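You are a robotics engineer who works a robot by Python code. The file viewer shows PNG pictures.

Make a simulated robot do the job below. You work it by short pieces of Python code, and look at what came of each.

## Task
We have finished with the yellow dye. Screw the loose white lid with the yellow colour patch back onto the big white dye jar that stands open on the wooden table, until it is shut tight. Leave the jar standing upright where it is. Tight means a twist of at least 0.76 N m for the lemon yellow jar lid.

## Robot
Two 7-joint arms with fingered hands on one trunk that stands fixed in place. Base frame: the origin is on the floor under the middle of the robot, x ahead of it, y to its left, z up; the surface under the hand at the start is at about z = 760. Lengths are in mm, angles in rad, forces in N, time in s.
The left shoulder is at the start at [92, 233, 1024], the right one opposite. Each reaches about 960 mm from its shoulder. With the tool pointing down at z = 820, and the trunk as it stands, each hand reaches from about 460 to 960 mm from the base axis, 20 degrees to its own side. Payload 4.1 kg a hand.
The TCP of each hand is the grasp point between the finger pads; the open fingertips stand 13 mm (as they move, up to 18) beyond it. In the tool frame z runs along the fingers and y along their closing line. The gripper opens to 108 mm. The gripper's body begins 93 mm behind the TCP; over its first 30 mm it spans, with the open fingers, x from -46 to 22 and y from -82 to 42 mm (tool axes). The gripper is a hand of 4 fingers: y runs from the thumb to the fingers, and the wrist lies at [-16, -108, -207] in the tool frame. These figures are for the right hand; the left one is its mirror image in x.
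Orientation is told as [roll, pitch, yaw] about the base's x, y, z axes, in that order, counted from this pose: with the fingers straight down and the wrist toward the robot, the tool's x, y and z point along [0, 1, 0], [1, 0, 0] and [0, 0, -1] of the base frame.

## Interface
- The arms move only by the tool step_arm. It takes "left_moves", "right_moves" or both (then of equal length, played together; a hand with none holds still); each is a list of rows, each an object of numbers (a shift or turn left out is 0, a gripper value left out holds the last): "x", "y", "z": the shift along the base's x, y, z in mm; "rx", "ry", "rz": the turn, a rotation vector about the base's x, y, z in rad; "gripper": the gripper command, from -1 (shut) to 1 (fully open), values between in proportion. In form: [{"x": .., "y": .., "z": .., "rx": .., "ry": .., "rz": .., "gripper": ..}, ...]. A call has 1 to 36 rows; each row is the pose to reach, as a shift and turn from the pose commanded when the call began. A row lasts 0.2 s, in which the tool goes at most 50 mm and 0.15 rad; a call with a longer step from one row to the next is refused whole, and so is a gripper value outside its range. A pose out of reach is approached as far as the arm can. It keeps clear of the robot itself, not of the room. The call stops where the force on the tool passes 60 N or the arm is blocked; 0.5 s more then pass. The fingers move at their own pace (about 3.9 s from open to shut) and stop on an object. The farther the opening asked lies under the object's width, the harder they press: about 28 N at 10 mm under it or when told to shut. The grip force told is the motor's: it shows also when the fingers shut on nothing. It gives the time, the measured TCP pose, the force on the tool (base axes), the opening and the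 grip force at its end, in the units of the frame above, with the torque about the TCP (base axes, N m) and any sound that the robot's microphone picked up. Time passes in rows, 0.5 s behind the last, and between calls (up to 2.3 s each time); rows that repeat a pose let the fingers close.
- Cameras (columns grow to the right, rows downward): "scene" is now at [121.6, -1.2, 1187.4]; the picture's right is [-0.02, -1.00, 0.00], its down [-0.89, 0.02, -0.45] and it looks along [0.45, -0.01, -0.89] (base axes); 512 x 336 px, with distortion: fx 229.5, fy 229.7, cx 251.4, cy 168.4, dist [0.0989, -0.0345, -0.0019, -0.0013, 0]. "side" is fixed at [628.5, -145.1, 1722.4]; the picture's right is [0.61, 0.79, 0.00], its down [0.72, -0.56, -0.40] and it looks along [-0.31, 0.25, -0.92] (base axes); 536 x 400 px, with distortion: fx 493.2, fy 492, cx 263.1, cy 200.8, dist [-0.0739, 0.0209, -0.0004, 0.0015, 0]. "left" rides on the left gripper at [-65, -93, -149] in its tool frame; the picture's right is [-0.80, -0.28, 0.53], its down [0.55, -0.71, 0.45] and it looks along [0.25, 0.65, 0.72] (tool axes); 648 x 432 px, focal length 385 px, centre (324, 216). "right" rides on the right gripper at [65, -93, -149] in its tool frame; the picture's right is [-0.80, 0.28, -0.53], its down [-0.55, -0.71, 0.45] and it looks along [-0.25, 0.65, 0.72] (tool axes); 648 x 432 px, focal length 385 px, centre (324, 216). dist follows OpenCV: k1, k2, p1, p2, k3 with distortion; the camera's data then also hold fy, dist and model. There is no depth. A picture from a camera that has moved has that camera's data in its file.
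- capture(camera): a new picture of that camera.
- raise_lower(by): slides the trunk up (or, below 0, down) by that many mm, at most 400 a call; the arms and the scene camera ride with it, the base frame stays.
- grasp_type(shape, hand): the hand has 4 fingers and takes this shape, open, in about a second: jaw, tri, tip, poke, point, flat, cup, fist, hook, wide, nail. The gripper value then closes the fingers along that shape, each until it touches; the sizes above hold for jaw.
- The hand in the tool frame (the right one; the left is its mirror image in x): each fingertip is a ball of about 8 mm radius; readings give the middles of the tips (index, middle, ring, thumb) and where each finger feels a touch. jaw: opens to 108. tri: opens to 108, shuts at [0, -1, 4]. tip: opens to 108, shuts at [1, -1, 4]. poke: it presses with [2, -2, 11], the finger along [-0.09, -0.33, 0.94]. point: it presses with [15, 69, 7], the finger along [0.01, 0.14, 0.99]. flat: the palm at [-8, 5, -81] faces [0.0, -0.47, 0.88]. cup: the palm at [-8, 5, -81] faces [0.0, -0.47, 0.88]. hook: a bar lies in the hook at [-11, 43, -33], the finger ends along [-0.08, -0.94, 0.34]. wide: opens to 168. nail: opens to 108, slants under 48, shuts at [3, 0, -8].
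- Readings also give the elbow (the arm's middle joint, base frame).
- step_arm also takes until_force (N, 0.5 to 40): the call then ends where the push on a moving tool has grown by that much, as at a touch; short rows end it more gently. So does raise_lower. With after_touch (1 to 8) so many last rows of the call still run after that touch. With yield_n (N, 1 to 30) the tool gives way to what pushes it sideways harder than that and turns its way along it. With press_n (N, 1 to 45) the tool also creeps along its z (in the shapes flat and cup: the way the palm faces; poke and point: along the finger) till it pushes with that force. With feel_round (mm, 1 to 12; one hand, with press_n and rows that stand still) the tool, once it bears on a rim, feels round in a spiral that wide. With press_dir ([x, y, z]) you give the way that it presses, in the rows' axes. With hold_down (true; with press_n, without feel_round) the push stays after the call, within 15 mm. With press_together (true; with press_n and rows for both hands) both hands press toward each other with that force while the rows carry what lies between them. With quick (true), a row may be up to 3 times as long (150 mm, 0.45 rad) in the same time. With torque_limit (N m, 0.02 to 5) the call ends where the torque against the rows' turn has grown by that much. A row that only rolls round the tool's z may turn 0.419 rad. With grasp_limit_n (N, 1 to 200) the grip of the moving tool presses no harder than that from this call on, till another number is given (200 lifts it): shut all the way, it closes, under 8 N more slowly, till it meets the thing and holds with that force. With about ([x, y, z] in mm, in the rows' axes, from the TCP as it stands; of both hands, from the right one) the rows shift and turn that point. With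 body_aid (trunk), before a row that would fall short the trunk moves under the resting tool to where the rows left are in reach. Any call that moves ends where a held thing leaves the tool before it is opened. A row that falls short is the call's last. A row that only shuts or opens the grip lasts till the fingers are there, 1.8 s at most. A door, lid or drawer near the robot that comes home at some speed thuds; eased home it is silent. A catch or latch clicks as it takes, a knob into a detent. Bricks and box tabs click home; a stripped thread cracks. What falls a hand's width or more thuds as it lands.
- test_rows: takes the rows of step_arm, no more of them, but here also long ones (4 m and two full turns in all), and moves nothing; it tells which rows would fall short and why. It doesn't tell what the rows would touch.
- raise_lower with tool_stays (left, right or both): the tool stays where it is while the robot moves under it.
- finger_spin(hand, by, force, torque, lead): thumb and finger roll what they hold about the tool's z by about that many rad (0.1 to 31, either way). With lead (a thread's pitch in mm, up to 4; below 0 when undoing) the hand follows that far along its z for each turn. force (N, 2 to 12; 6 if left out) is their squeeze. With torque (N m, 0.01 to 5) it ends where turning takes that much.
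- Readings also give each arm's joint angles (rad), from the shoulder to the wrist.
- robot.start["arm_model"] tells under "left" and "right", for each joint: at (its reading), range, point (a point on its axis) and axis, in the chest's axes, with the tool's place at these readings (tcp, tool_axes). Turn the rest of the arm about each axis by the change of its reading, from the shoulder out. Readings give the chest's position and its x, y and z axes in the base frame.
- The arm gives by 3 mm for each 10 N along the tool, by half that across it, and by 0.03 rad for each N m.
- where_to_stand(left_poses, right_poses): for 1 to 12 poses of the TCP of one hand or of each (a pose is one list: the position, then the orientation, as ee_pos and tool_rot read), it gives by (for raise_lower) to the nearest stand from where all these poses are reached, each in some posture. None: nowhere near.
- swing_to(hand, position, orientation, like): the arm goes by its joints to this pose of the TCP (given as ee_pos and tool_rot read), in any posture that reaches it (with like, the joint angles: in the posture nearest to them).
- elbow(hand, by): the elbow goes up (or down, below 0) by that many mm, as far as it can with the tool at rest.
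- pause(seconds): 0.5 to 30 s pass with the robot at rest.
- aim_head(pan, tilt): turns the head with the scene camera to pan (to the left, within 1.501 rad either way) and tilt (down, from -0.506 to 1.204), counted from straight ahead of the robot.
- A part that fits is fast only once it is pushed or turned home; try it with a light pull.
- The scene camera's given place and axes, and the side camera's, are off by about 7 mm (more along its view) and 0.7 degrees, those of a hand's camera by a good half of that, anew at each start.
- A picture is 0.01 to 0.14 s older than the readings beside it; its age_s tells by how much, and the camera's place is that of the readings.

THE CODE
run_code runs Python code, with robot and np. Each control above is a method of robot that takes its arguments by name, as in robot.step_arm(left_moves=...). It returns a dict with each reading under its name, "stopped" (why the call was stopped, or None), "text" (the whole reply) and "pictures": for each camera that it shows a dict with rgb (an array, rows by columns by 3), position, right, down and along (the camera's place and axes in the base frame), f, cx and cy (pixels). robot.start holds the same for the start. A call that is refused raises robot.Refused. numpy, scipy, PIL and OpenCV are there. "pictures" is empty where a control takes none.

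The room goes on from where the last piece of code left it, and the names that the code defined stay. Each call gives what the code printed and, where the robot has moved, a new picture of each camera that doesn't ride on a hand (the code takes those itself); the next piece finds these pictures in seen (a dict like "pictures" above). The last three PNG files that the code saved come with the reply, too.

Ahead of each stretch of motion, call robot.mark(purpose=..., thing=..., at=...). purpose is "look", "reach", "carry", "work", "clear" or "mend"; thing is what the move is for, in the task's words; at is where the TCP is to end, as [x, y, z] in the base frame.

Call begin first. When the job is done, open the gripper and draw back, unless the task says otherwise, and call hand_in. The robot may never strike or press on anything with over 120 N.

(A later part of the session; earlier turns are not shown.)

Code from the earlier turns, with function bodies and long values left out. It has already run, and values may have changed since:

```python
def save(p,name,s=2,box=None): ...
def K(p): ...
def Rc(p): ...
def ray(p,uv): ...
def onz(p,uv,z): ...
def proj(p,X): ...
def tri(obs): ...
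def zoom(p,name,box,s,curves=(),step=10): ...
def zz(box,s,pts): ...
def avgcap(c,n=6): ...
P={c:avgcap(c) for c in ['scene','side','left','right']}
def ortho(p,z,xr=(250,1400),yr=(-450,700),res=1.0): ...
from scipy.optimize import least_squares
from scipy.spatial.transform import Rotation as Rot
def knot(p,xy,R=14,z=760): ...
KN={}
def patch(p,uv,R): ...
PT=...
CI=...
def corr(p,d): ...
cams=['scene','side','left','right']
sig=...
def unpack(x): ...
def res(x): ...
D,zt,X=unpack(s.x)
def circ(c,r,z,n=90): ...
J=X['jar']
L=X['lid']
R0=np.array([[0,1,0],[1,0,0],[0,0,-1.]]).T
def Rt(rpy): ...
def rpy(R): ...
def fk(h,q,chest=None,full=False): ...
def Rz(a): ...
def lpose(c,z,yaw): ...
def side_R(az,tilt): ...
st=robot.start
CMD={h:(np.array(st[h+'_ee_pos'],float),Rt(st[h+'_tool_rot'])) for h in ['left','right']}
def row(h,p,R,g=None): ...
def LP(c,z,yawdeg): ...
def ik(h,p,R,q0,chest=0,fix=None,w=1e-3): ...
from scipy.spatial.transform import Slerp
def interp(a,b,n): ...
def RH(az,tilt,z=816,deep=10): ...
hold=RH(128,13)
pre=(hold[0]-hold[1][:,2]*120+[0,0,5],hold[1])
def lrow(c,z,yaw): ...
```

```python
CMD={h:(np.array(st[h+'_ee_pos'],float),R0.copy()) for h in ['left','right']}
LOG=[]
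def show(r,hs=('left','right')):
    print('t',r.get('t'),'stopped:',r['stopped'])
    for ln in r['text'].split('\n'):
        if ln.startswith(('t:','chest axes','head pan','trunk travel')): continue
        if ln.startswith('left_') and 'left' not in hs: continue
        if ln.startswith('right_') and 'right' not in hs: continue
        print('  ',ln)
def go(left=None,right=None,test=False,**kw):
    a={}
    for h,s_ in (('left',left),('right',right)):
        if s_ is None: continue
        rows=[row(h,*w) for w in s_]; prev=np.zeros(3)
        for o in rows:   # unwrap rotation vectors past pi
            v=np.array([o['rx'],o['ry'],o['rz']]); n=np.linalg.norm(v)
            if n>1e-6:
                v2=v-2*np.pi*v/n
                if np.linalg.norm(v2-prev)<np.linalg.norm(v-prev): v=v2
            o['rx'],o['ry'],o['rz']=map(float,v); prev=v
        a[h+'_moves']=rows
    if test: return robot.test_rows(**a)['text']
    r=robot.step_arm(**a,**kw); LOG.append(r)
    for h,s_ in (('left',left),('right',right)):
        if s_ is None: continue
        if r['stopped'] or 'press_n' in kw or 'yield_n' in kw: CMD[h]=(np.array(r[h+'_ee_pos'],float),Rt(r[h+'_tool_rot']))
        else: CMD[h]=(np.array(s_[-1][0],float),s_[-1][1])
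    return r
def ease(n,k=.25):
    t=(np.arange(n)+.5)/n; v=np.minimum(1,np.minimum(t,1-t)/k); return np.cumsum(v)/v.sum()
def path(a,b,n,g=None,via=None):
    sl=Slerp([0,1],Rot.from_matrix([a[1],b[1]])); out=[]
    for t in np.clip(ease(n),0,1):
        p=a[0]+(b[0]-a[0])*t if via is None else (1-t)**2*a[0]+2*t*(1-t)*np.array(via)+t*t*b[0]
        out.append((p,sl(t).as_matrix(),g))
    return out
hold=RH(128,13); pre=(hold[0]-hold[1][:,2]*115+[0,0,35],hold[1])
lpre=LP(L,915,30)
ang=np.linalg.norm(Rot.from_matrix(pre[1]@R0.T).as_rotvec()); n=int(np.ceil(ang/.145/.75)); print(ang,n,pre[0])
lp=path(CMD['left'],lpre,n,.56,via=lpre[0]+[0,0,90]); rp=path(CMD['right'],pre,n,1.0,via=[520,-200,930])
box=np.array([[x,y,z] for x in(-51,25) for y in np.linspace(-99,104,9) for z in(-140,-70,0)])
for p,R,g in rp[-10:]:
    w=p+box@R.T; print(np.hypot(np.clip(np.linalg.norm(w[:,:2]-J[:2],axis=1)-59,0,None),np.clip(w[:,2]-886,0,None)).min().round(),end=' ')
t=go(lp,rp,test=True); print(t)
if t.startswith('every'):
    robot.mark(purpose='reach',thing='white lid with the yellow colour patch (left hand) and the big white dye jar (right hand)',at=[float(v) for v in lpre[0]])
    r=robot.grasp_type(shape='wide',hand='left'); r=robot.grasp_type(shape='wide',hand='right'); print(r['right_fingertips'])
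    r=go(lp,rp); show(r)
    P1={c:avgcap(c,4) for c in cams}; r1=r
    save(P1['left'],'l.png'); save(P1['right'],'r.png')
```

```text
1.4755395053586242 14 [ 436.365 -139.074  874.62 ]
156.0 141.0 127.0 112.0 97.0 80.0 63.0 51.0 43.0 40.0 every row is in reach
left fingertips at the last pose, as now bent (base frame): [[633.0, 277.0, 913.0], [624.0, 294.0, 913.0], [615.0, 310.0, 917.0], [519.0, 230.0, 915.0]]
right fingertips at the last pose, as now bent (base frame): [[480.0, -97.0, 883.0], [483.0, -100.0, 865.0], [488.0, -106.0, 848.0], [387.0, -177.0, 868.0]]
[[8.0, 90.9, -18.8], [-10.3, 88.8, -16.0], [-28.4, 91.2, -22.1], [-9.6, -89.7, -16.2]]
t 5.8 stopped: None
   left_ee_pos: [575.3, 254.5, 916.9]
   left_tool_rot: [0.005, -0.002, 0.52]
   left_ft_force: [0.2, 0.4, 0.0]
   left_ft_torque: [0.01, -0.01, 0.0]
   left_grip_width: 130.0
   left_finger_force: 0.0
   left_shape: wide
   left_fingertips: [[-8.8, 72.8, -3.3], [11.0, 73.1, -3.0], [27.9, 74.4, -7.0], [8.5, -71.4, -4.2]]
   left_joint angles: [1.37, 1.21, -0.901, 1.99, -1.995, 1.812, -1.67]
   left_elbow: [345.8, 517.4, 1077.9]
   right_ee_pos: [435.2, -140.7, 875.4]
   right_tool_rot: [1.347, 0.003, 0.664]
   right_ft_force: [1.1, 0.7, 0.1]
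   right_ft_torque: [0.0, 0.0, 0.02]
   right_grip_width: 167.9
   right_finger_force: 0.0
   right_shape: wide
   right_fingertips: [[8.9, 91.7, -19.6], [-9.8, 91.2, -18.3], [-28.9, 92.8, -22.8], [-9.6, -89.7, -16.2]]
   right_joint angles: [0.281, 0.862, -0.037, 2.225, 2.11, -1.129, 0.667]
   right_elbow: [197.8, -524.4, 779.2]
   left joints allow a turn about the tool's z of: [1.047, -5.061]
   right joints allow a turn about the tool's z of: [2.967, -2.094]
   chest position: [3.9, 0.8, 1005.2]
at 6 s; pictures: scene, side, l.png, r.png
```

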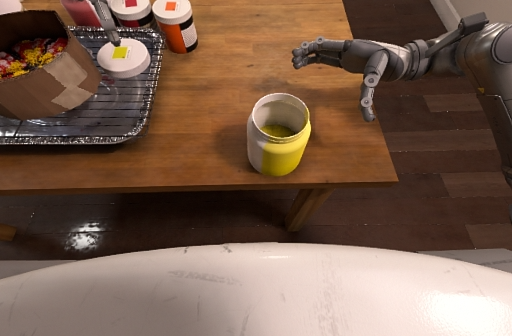

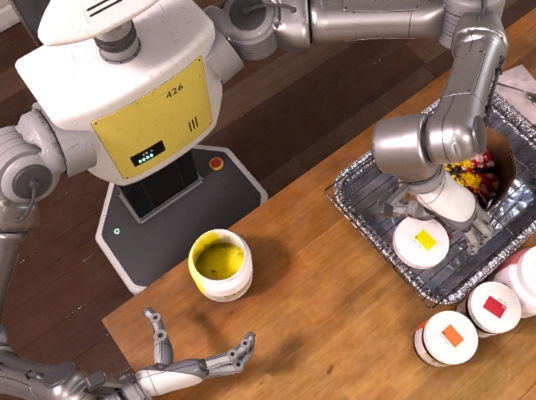

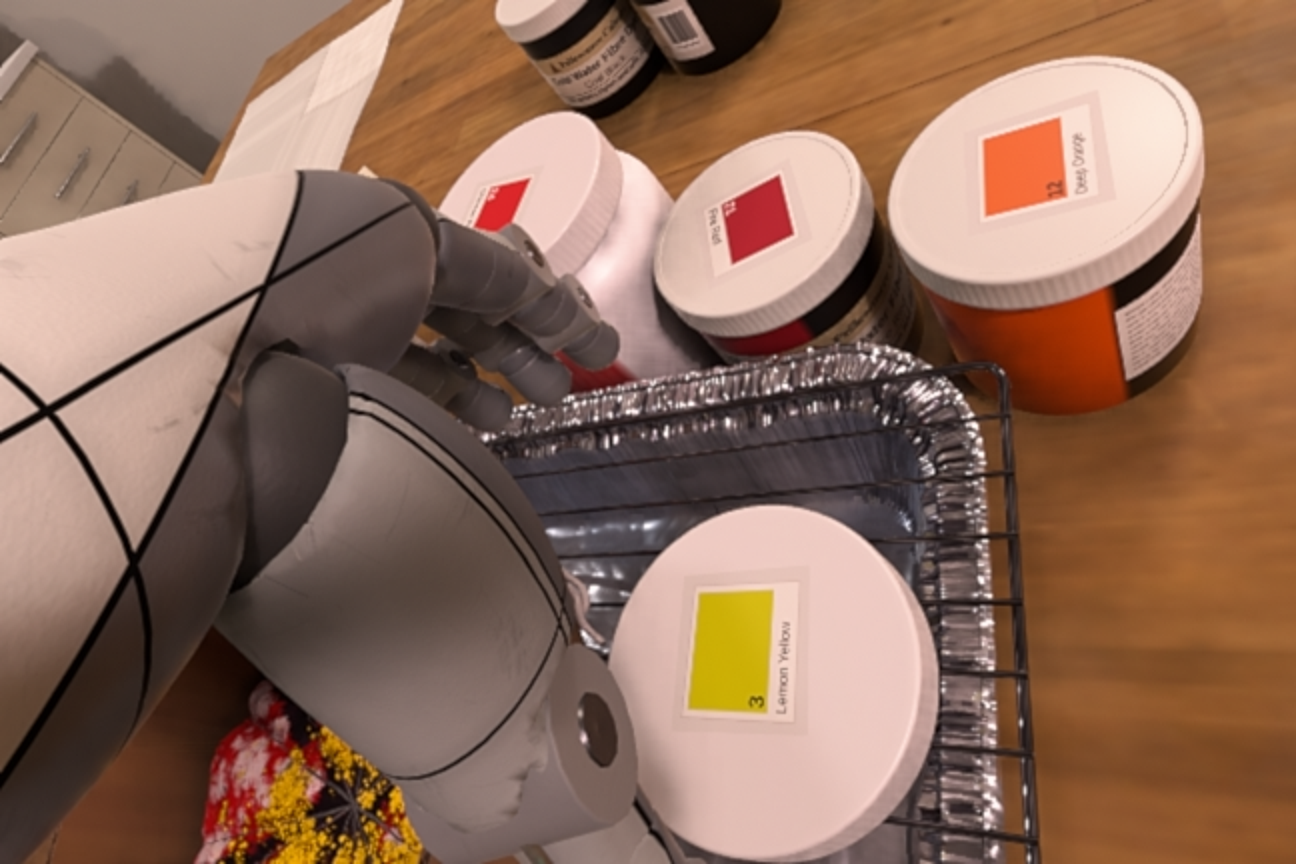

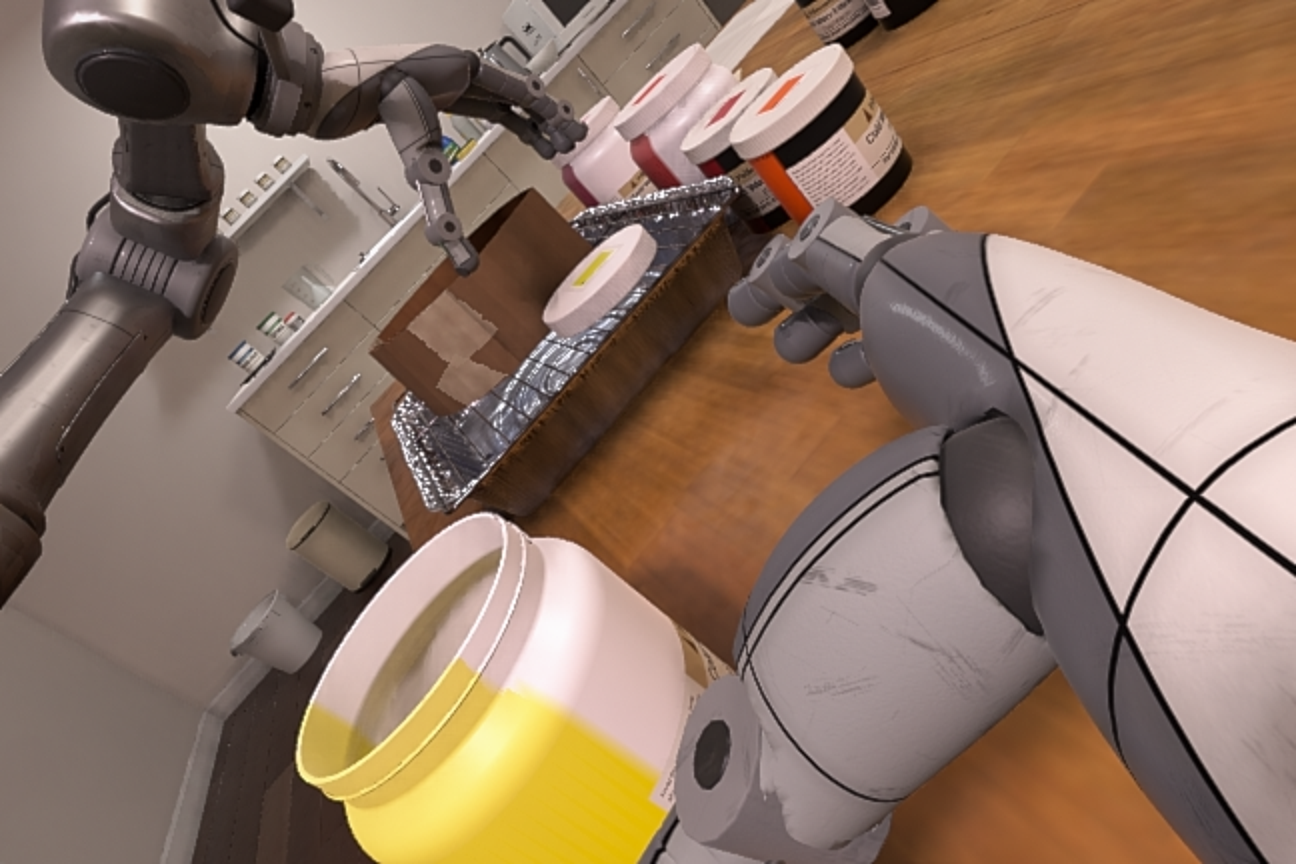

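```python
def tips(r,h): return np.array(r[h+'_ee_pos'])+np.array(r[h+'_fingertips'])@Rt(r[h+'_tool_rot']).T
def ball(p,c,rad=8,n=24):
    v=c-p['position']; v/=np.linalg.norm(v); a=np.cross(v,[0,0,1.]); a/=np.linalg.norm(a); b=np.cross(v,a); t=np.linspace(0,2*np.pi,n,endpoint=False)
    return proj(p,c+rad*(np.outer(np.cos(t),a)+np.outer(np.sin(t),b)))
Q1={c:corr(P1[c],D[c]) for c in cams}
def tipcur(q,r): return [(ball(q,c),'lime') for h in('left','right') for c in tips(r,h) if (c-q['position'])@q['along']>50]
q=Q1['left']; zoom(q,'a.png',(200,130,520,432),4,tipcur(q,r1)+[(proj(q,circ(L,L[3],L[2])),'red')],step=20)
q=Q1['right']; zoom(q,'b.png',(130,30,460,432),3,tipcur(q,r1)+[(proj(q,circ(L,L[3],L[2],40)),'red'),(proj(q,circ(J,J[3],J[2])),'red')],step=20)
q=Q1['scene']; zoom(q,'c.png',(280,25,400,130),8,tipcur(q,r1),step=10)
```

```text
at 6 s; pictures: a.png, b.png, c.png
```

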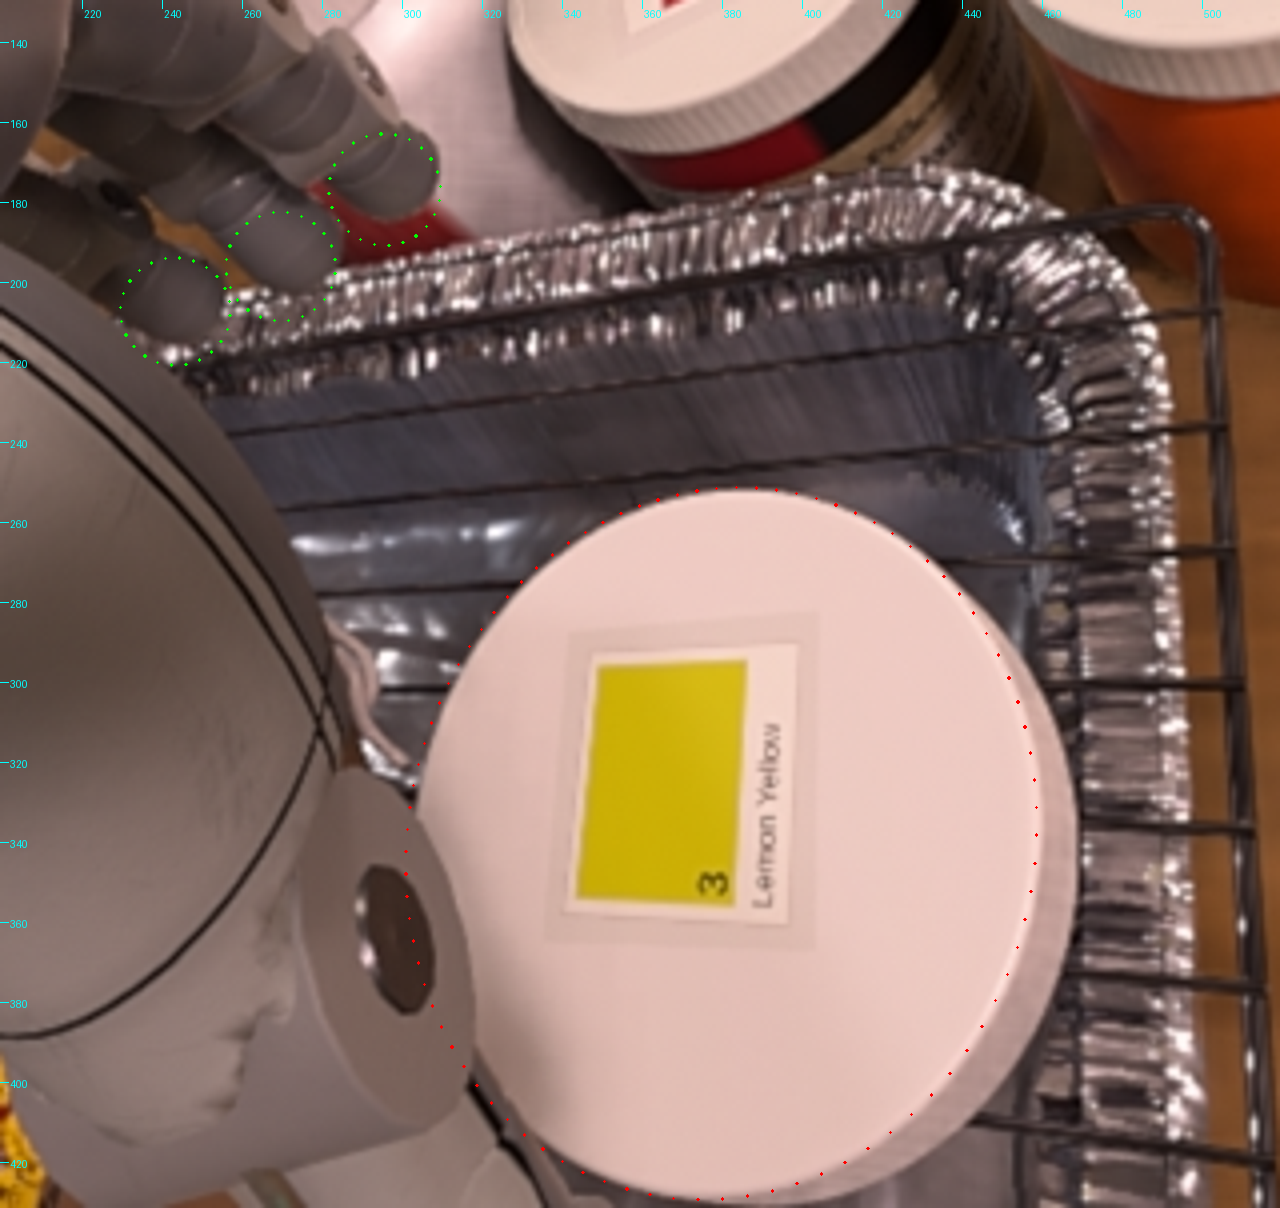

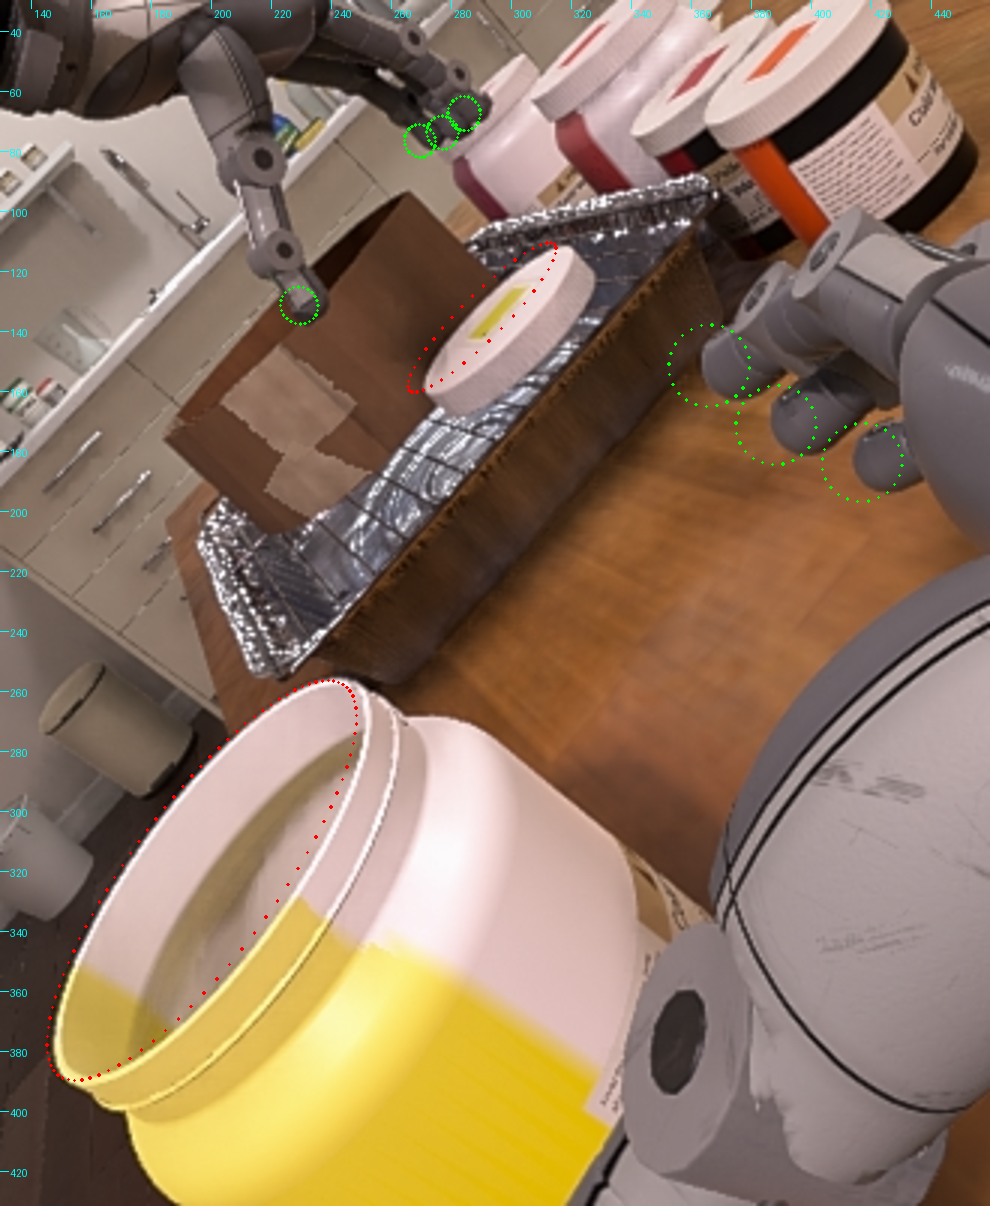

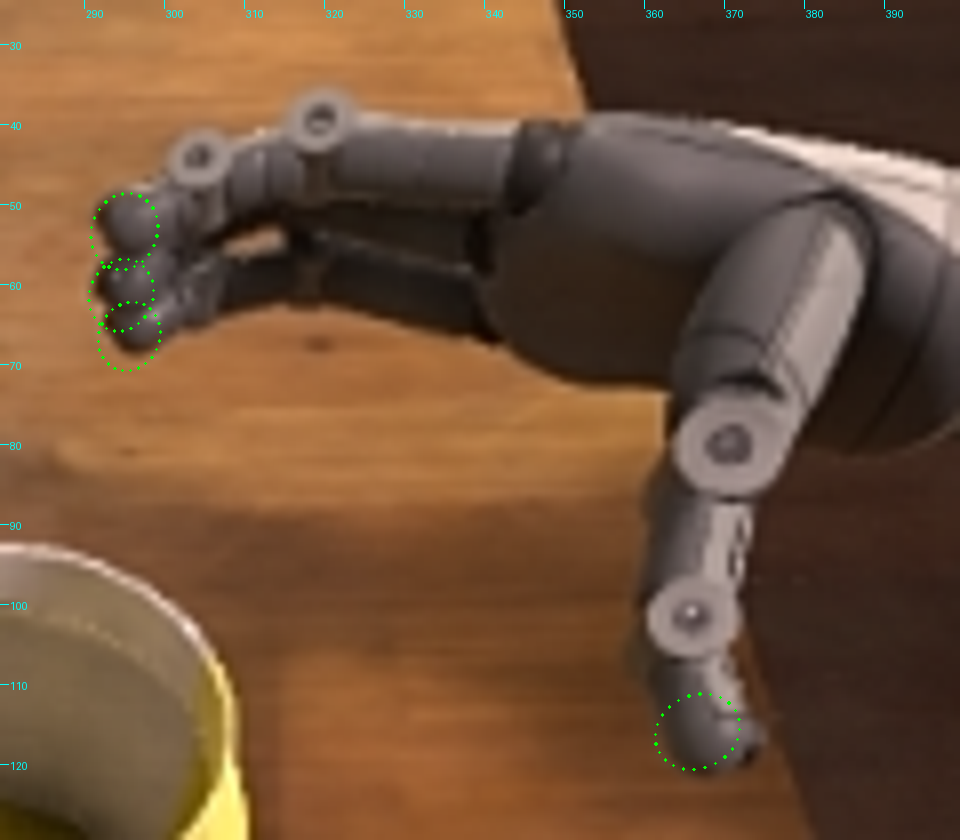

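```python
V={c:P[c] for c in cams}; V['left1']=P1['left']; V['right1']=P1['right']; V['scene1']=P1['scene']
def quadc(pts):
    a,b,c,d=[np.r_[p,1] for p in pts]; x=np.cross(np.cross(a,c),np.cross(b,d)); return x[:2]/x[2]
PT['yel']['left1']=quadc(zz((200,130),4,[(597,666),(748,660),(735,906),(576,898)]))
PT['or']['left1']=quadc(zz((0,0),2,[(982,139),(1061,116),(1066,198),(985,217)]))
PT['red']['left1']=quadc(zz((0,0),2,[(721,203),(780,174),(794,235),(731,264)]))
PT['yel']['right1']=zz((130,30),3,(498,313)); PT['or']['right1']=zz((130,30),3,(780,51)); PT['red']['right1']=zz((130,30),3,(697,74))
CI['jar']['right1']=zz((130,30),3,[(338,680),(362,692),(368,725),(358,785),(332,845),(297,903),(250,965),(195,1023),(140,1064),(90,1082),(62,1070),(56,1035),(76,968),(118,892),(172,815),(235,742),(295,693)])
CI['lid']['left1']=zz((200,130),4,[(420,795),(450,690),(510,600),(600,529),(680,497),(750,489),(830,502),(910,543),(985,625),(1025,720),(1040,820),(1030,920),(995,1015),(935,1098),(850,1163),(750,1196),(660,1193),(570,1160)])
CI['lid']['right1']=zz((130,30),3,[(426,385),(440,345),(475,305),(515,268),(555,247)])
TIP=[('left1',tips(r1,'left')[i],zz((200,130),4,uv)) for i,uv in enumerate([(390,170),(295,240),(180,295)])]+\
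    [('right1',tips(r1,'right')[i],zz((130,30),3,uv)) for i,uv in enumerate([(735,365),(805,418),(885,460)])]+\
    [('right1',tips(r1,'left')[i],zz((130,30),3,uv)) for i,uv in [(0,(474,110)),(3,(306,303))]]+\
    [('scene1',tips(r1,'right')[i],zz((280,25),8,uv)) for i,uv in [(0,(127,220)),(3,(712,735))]]
def solve(verbose=True):
    global D,X,QV,zt
    vs=[v for v in V if v!='side' and not v.startswith('side')]
    def unpack(x):
        D={c:x[6*i:6*i+6] for i,c in enumerate(cams)}; i=24; zt=x[i]; i+=1; X={}; E={}
        for k in KN: X[k]=np.r_[x[i:i+2],zt]; i+=2
        for k in PT: X[k]=x[i:i+3]; i+=3
        for k in CI: X[k]=x[i:i+4]; i+=4
        for v in vs: E[v]=x[i:i+6]; i+=6
        return D,zt,X,E
    def res(x):
        D,zt,X,E=unpack(x); Q={v:corr(p,D[p['cam']]+E.get(v,0)) for v,p in V.items()}
        r=[D[c]/sig[c] for c in cams]+[[(zt-760)/3]]+[E[v]/[.7,.7,.7,.002,.002,.002] for v in vs]
        for k,v in {**KN,**PT}.items():
            for c,uv in v.items(): r.append((proj(Q[c],X[k])[0]-uv)/.5)
        for k,v in CI.items():
            for c,uv in v.items():
                f=lambda u: np.linalg.norm(onz(Q[c],u,X[k][2])[:,:2]-X[k][:2],axis=1)-X[k][3]
                e=f(uv); gr=np.hypot(f(uv+[.1,0])-e,f(uv+[0,.1])-e)/.1; r.append(e/gr/.9)
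        for c,p,uv in TIP: r.append((proj(Q[c],p)[0]-uv)*np.linalg.norm(p-Q[c]['position'])/Q[c]['f']/3)
        return np.concatenate(r)
    x0=np.concatenate([D[c] for c in cams]+[[zt]]+[X[k][:2] for k in KN]+[X[k] for k in PT]+[X[k] for k in CI]+[np.zeros(6*len(vs))])
    s=least_squares(res,x0,x_scale='jac'); D,zt,X,E=unpack(s.x); _,szt,SX,_=unpack(np.sqrt(np.diag(np.linalg.inv(s.jac.T@s.jac))))
    QV={v:corr(p,D[p['cam']]+E.get(v,0)) for v,p in V.items()}
    print(s.cost*2,len(s.fun),zt,szt); print(D); print(E)
    for k in CI: print(k,X[k],SX[k])
solve()
J=X['jar'];L=X['lid']
q=QV['right1']; zoom(q,'b.png',(250,95,350,185),10,[(proj(q,circ(L,L[3],L[2],60)),'red'),(proj(q,circ(L,L[3]+.5,L[2]-18,60)),'lime')],step=20)
zoom(q,'a.png',(135,245,370,432),5,[(proj(q,circ(J,r_,z)),col) for r_,z,col in [(J[3],J[2],'red'),(59,J[2]-36,'blue'),(59,770,'lime'),(48,J[2]-18,'magenta')]],step=20)
```

```text
86.59992029031896 269 760.0844265617029 1.5610711495950367
{'scene': array([-0.39 ,  1.985, -8.591, -0.001,  0.   , -0.003]), 'side': array([-0.543, -0.275,  1.882,  0.007,  0.01 ,  0.002]), 'left': array([ 2.113,  2.113,  9.094,  0.006, -0.002, -0.001]), 'right': array([-1.517, -2.24 ,  1.506, -0.002, -0.001,  0.001])}
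{'scene': array([ 0.028,  0.075, -0.174, -0.   , -0.   , -0.   ]), 'left': array([ 0.167,  0.06 ,  0.01 ,  0.   , -0.001, -0.   ]), 'right': array([ 0.161, -0.169, -0.051, -0.   , -0.001, -0.001]), 'left1': array([0.028, 0.136, 0.354, 0.001, 0.   , 0.   ]), 'right1': array([-0.301, -0.039,  0.111,  0.   ,  0.001,  0.001]), 'scene1': array([-0.04 , -0.014,  0.057,  0.   ,  0.   ,  0.   ])}
jar [373.008 -57.838 885.155  47.449] [1.072 1.144 0.988 0.266]
lid [571.896 262.785 847.89   50.855] [1.032 1.217 1.146 0.244]
at 6 s; pictures: b.png, a.png
```

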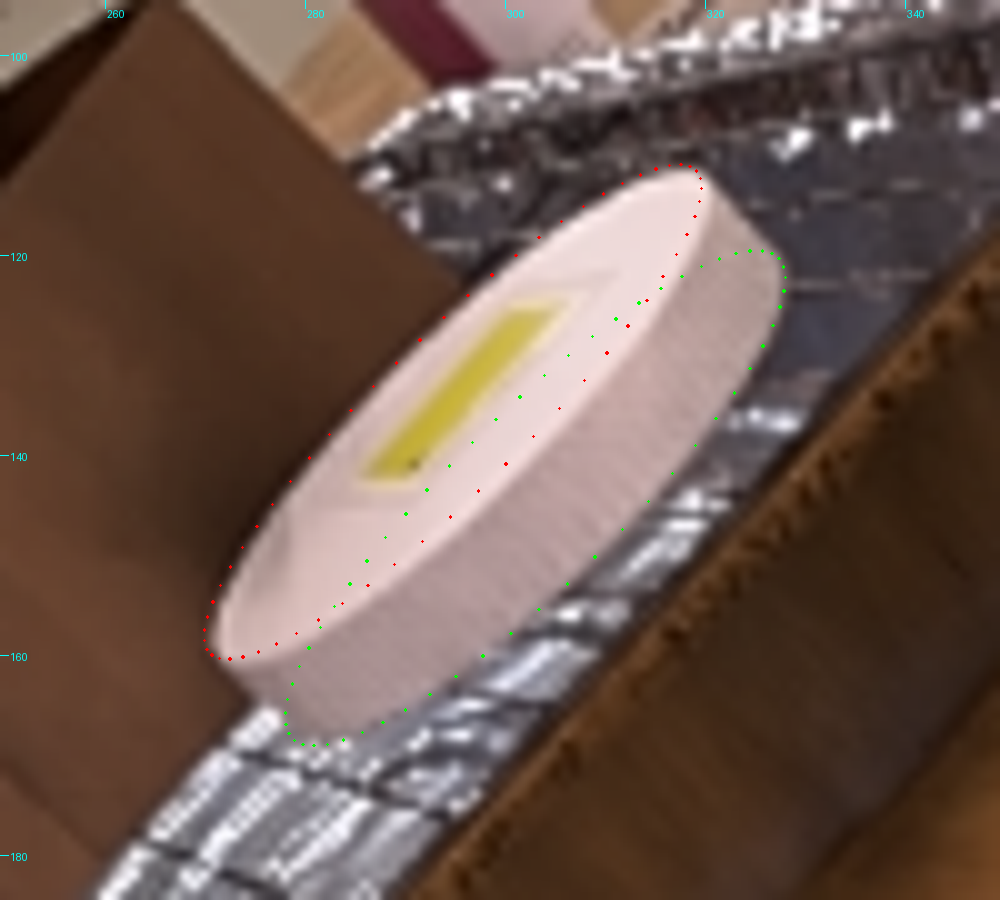

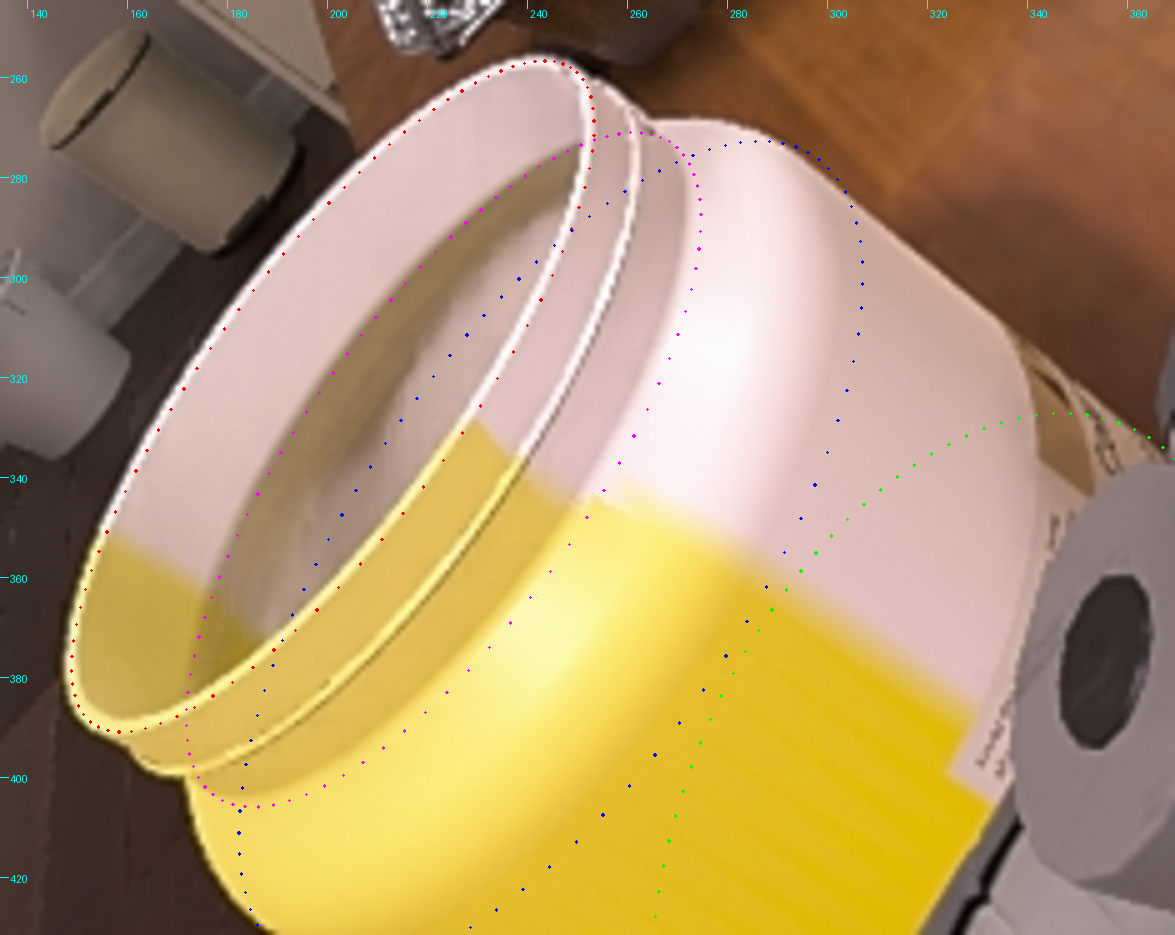

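```python
q=np.array(st['right_joint angles'])
for a,b,g in rp: q,e=ik('right',a,b,q)
print('model',q,'real',r1['right_joint angles'])
def clear(q,ch=0):
    pts=fk('right',q,ch,True)[2]; out=[]
    for i in (3,4,5):
        w=np.linspace(pts[i],pts[i+1],30); d=np.c_[np.clip(297-w[:,0],0,None),np.clip(-300-w[:,1],0,None),np.clip(w[:,2]-760,0,None)]
        out.append(np.linalg.norm(d,axis=1).min().round())
    return np.array(out),pts[3].round(),pts[4].round(),pts[5].round(),pts[6].round()
print(clear(np.array(r1['right_joint angles'])))
for az,tl,z in [(128,13,816),(128,18,816),(133,18,816),(135,20,816)]:
    q=np.array(r1['right_joint angles'])
    for a,b in interp(CMD['right'],RH(az,tl,z,6),6): q,e=ik('right',a,b,q)
    print(az,tl,q,round(e,4),clear(q))
pts=fk('right',np.array(r1['right_joint angles']),0,True)[2]
q=QV['scene1']; zoom(q,'a.png',(330,0,512,200),5,[(ball(q,pts[i],50,60),'lime') for i in (4,5,6)],step=20)
q=corr(P1['side'],D['side']); pl=fk('left',np.array(r1['left_joint angles']),0,True)[2]; zoom(q,'b.png',(0,0,536,400),2,[(ball(q,p_[i],50,60),'lime') for i in (4,5,6) for p_ in (pts,pl)],step=50)
```

```text
model [ 0.278  0.618  0.112  2.221  1.968 -1.373  0.778] real [0.281, 0.862, -0.037, 2.225, 2.11, -1.129, 0.667]
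(array([194., 159., 138.]), array([ 195., -522.,  776.]), array([ 286., -482.,  825.]), array([ 473., -369.,  907.]), array([ 472., -315.,  897.]))
128 13 [ 0.175  0.751 -0.284  2.426  1.772 -0.962  0.748] 0.0 (array([138.,  67.,  76.]), array([ 163., -491.,  729.]), array([ 244., -427.,  769.]), array([ 411., -282.,  845.]), array([ 410., -228.,  836.]))
128 18 [ 0.204  0.773 -0.299  2.459  1.696 -0.98   0.786] 0.0 (array([138.,  79.,  89.]), array([ 173., -496.,  737.]), array([ 249., -428.,  779.]), array([ 408., -279.,  863.]), array([ 409., -226.,  849.]))
133 18 [ 0.253  0.765 -0.301  2.403  1.802 -1.041  0.711] 0.0 (array([131.,  79.,  89.]), array([ 190., -492.,  740.]), array([ 268., -426.,  782.]), array([ 428., -275.,  863.]), array([ 423., -222.,  849.]))
135 20 [ 0.283  0.768 -0.309  2.395  1.812 -1.071  0.694] 0.0 (array([129.,  83.,  94.]), array([ 201., -492.,  745.]), array([ 277., -425.,  788.]), array([ 434., -272.,  870.]), array([ 428., -219.,  854.]))
at 6 s; pictures: a.png, b.png
```

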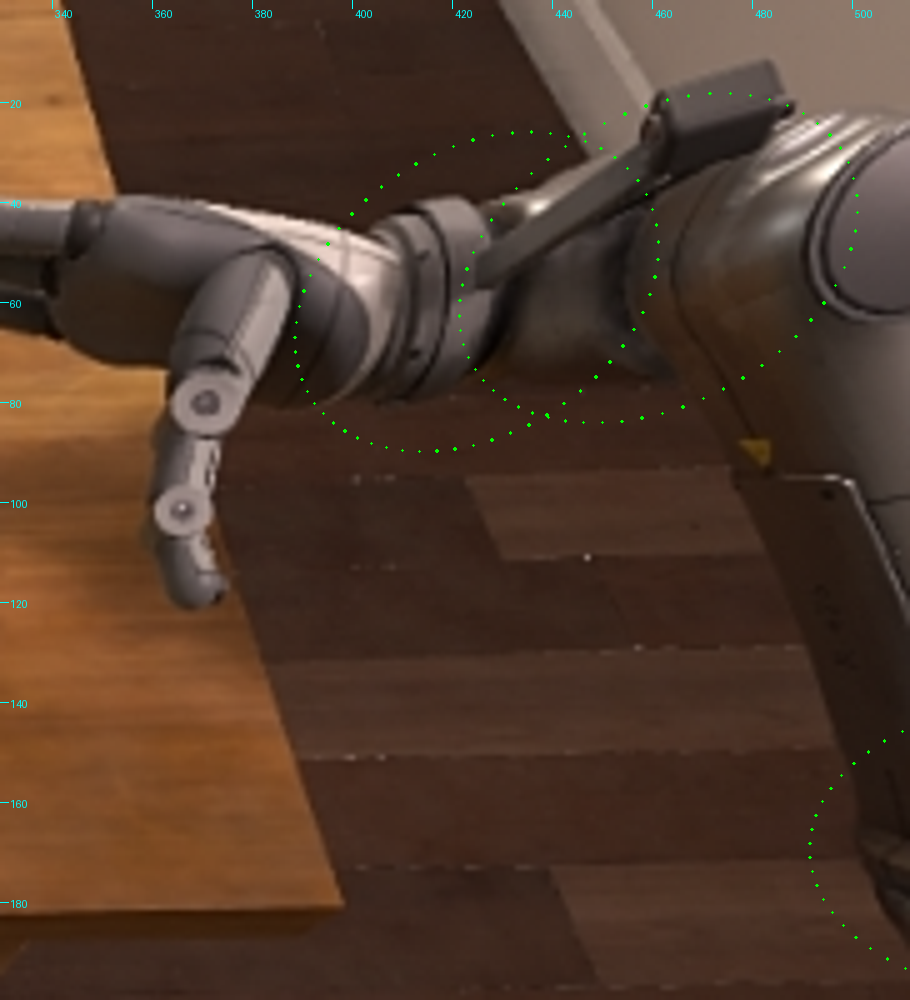

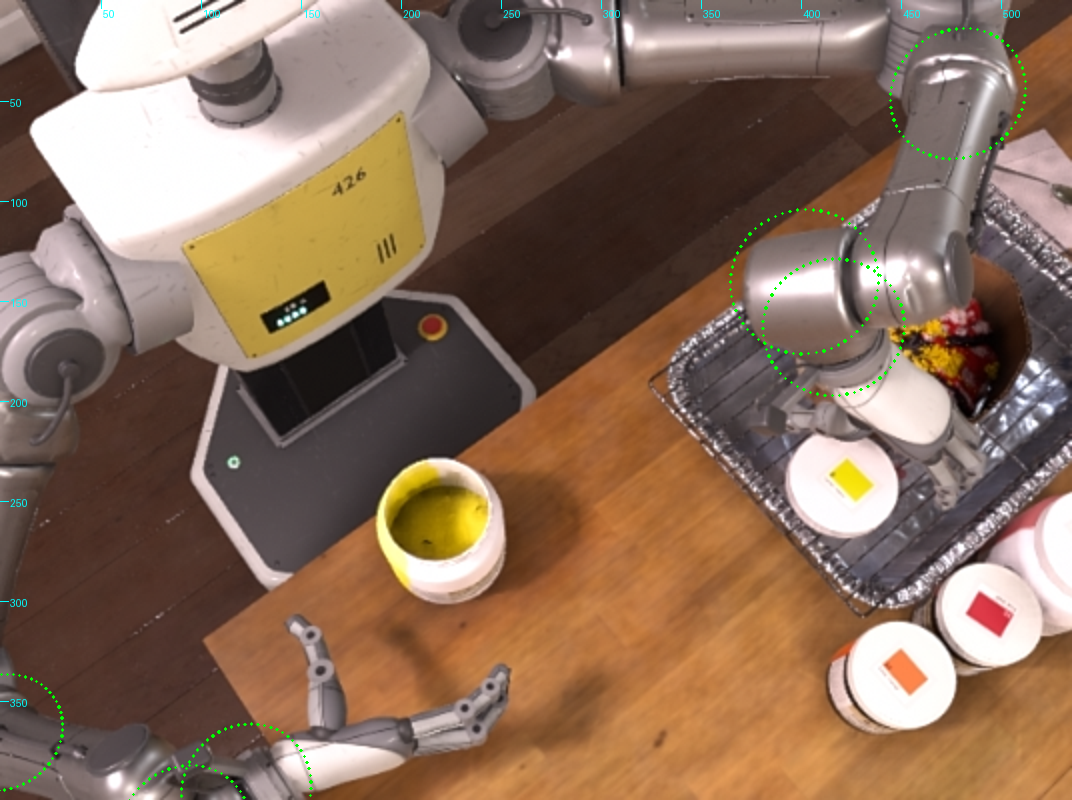

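```python
hold=RH(132,16,816,6)
lg=LP(L+[.6,-.4,0,0],843.5,30)
n=8
lp=path(CMD['left'],lg,n,.56); rp=path(CMD['right'],hold,n,.85,via=hold[0]-hold[1][:,2]*65)
t=go(lp,rp,test=True); print(t)
if t.startswith('every'):
    robot.mark(purpose='reach',thing='white lid with the yellow colour patch (left hand) and the big white dye jar (right hand)',at=[float(v) for v in lg[0]])
    r=go(lp,rp); show(r); print(lg[0],hold[0],rpy(hold[1]))
    P2={c:avgcap(c,3) for c in cams}; r2=r
    save(P2['left'],'l.png'); save(P2['right'],'r.png')
    print(tips(r,'left')-L[:3]); print(tips(r,'right')-J[:3])
```

```text
every row is in reach
left fingertips at the last pose, as now bent (base frame): [[644.0, 284.0, 848.0], [635.0, 300.0, 848.0], [626.0, 317.0, 852.0], [509.0, 227.0, 849.0]]
right fingertips at the last pose, as now bent (base frame): [[447.0, -4.0, 829.0], [450.0, -9.0, 811.0], [456.0, -15.0, 795.0], [313.0, -128.0, 810.0]]
t 7.8 stopped: None
   left_ee_pos: [575.9, 256.3, 845.5]
   left_tool_rot: [0.005, -0.001, 0.52]
   left_ft_force: [-0.6, 0.2, -0.3]
   left_ft_torque: [0.0, -0.01, 0.0]
   left_grip_width: 130.0
   left_finger_force: 0.0
   left_shape: wide
   left_fingertips: [[-8.8, 72.8, -3.3], [11.0, 73.1, -3.0], [27.9, 74.4, -7.0], [8.5, -71.4, -4.2]]
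   left_joint angles: [1.257, 1.19, -0.962, 2.035, -2.107, 1.726, -1.604]
   left_elbow: [342.8, 522.9, 1041.5]
   right_ee_pos: [368.8, -54.0, 814.5]
   right_tool_rot: [1.294, 0.002, 0.731]
   right_ft_force: [0.4, 0.4, -1.0]
   right_ft_torque: [-0.02, -0.02, 0.01]
   right_grip_width: 155.4
   right_finger_force: 0.2
   right_shape: wide
   right_fingertips: [[8.9, 85.6, -14.1], [-10.4, 85.9, -13.3], [-28.2, 86.3, -17.3], [-10.1, -85.1, -13.1]]
   right_joint angles: [0.22, 0.759, -0.286, 2.416, 1.805, -1.023, 0.719]
   right_elbow: [176.2, -490.0, 736.0]
   left joints allow a turn about the tool's z of: [1.047, -5.061]
   right joints allow a turn about the tool's z of: [2.967, -3.665]
   chest position: [3.9, 1.1, 1005.4]
[576.996 254.591 843.5  ] [369.148 -53.552 814.346] [1.292 0.    0.733]
[[ 71.559  22.035   0.939]
 [ 61.981  39.368   0.738]
 [ 54.718  54.661   4.824]
 [-62.175 -34.606   1.781]]
[[ 66.972  52.716 -58.412]
 [ 70.175  49.537 -77.196]
 [ 76.265  43.296 -93.226]
 [-57.319 -64.42  -76.62 ]]
at 8 s; pictures: scene, side, l.png, r.png
```

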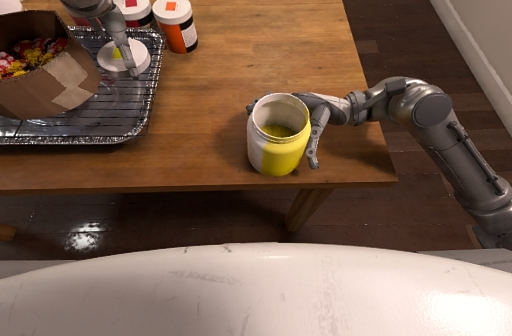

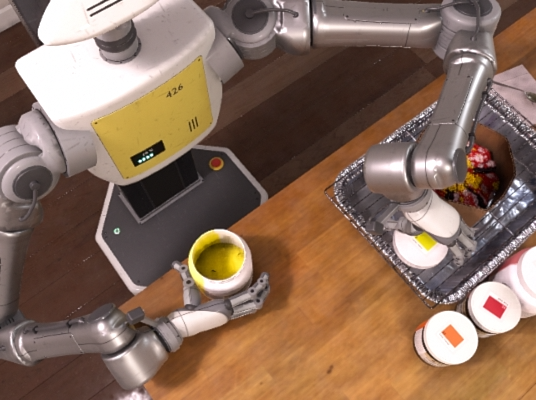

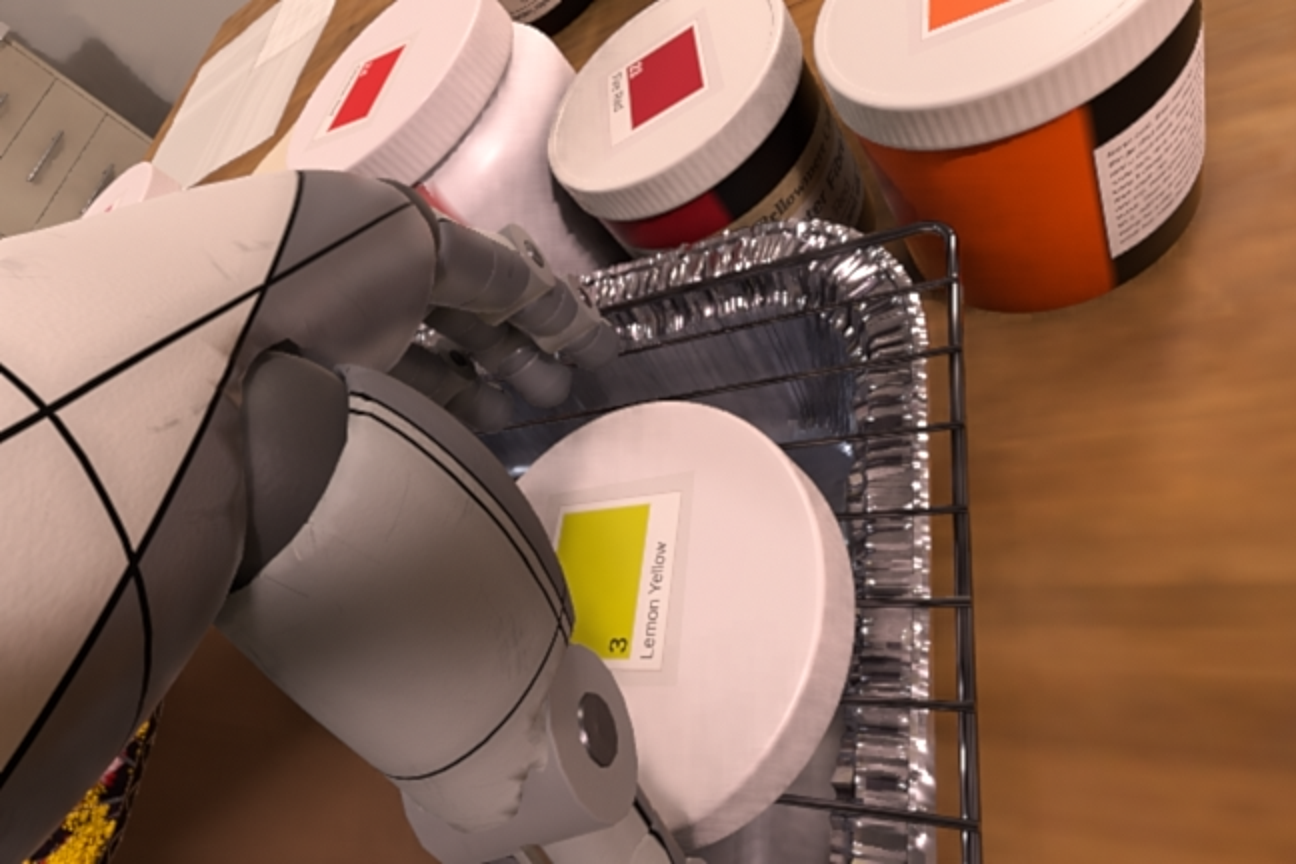

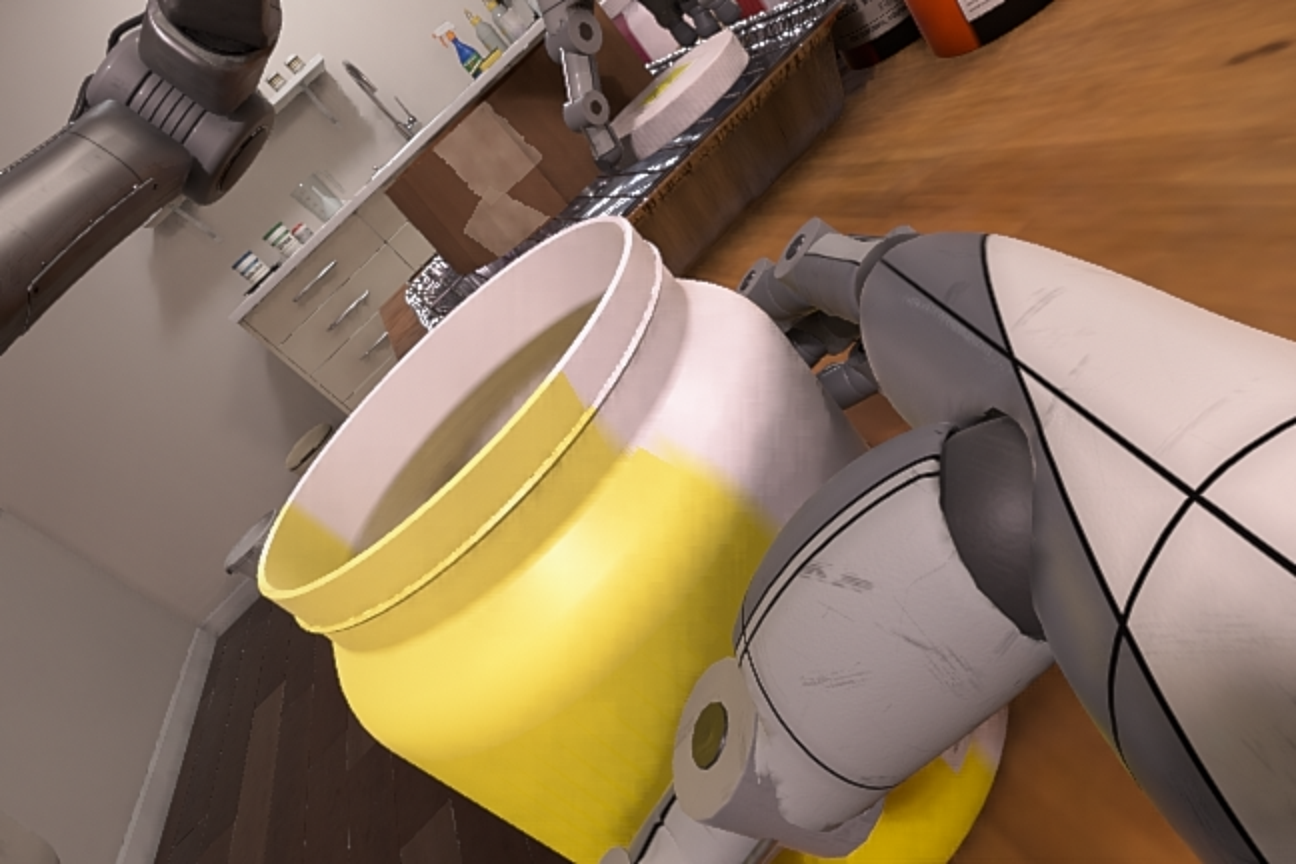

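```python
lg2=(CMD['left'][0]+[0.5,-0.8,-1.5],CMD['left'][1])
robot.mark(purpose='reach',thing='grip the white lid (left hand) and hold the big white dye jar (right hand)',at=[float(v) for v in lg2[0]])
r=go([(*lg2,-1),(*lg2,-1)],[(*hold,-1),(*hold,-1)]); show(r)
P3={c:avgcap(c,3) for c in cams}; r3=r
save(P3['left'],'l.png'); save(P3['right'],'r.png')
for h,c in (('left',L),('right',J)):
    d=tips(r,h)-c[:3]; print(d,np.linalg.norm(d[:,:2],axis=1))
```

```text
t 8.7 stopped: None
   left_ee_pos: [576.8, 255.3, 842.3]
   left_tool_rot: [0.005, -0.001, 0.52]
   left_ft_force: [0.5, -0.1, -0.3]
   left_ft_torque: [0.04, 0.0, 0.02]
   left_grip_width: 113.3
   left_finger_force: 0.0
   left_shape: wide
   left_fingertips: [[-8.3, 63.8, 3.3], [10.5, 62.9, 4.3], [26.3, 63.9, 0.0], [7.8, -64.9, 0.1]]
   left_joint angles: [1.257, 1.185, -0.963, 2.033, -2.108, 1.728, -1.602]
   left_elbow: [347.9, 518.7, 1042.4]
   right_ee_pos: [368.5, -53.9, 814.8]
   right_tool_rot: [1.292, 0.002, 0.731]
   right_ft_force: [0.2, -0.2, -0.4]
   right_ft_torque: [0.03, 0.03, -0.01]
   right_grip_width: 141.2
   right_finger_force: 0.2
   right_shape: wide
   right_fingertips: [[8.0, 76.1, -3.9], [-9.7, 76.2, -5.4], [-26.7, 73.6, -6.8], [-9.2, -75.5, -5.2]]
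   right_touch: [-, -, -, [3.2, -37.9, -47.4]]
   right_joint angles: [0.222, 0.759, -0.286, 2.417, 1.803, -1.023, 0.721]
   right_elbow: [176.2, -490.0, 736.0]
   left joints allow a turn about the tool's z of: [1.047, -5.061]
   right joints allow a turn about the tool's z of: [2.967, -3.665]
   chest position: [3.8, 1.0, 1005.4]
[[ 64.39   17.029  -8.868]
 [ 54.266  32.902  -9.774]
 [ 47.29   47.089  -5.395]
 [-55.293 -32.963  -5.716]] [66.603 63.461 66.736 64.373]
[[ 53.196  53.603 -61.743]
 [ 57.46   48.948 -78.347]
 [ 59.523  42.705 -94.3  ]
 [-55.701 -52.083 -77.617]] [75.519 75.482 73.258 76.258]
at 10 s; pictures: scene, side, l.png, r.png
```

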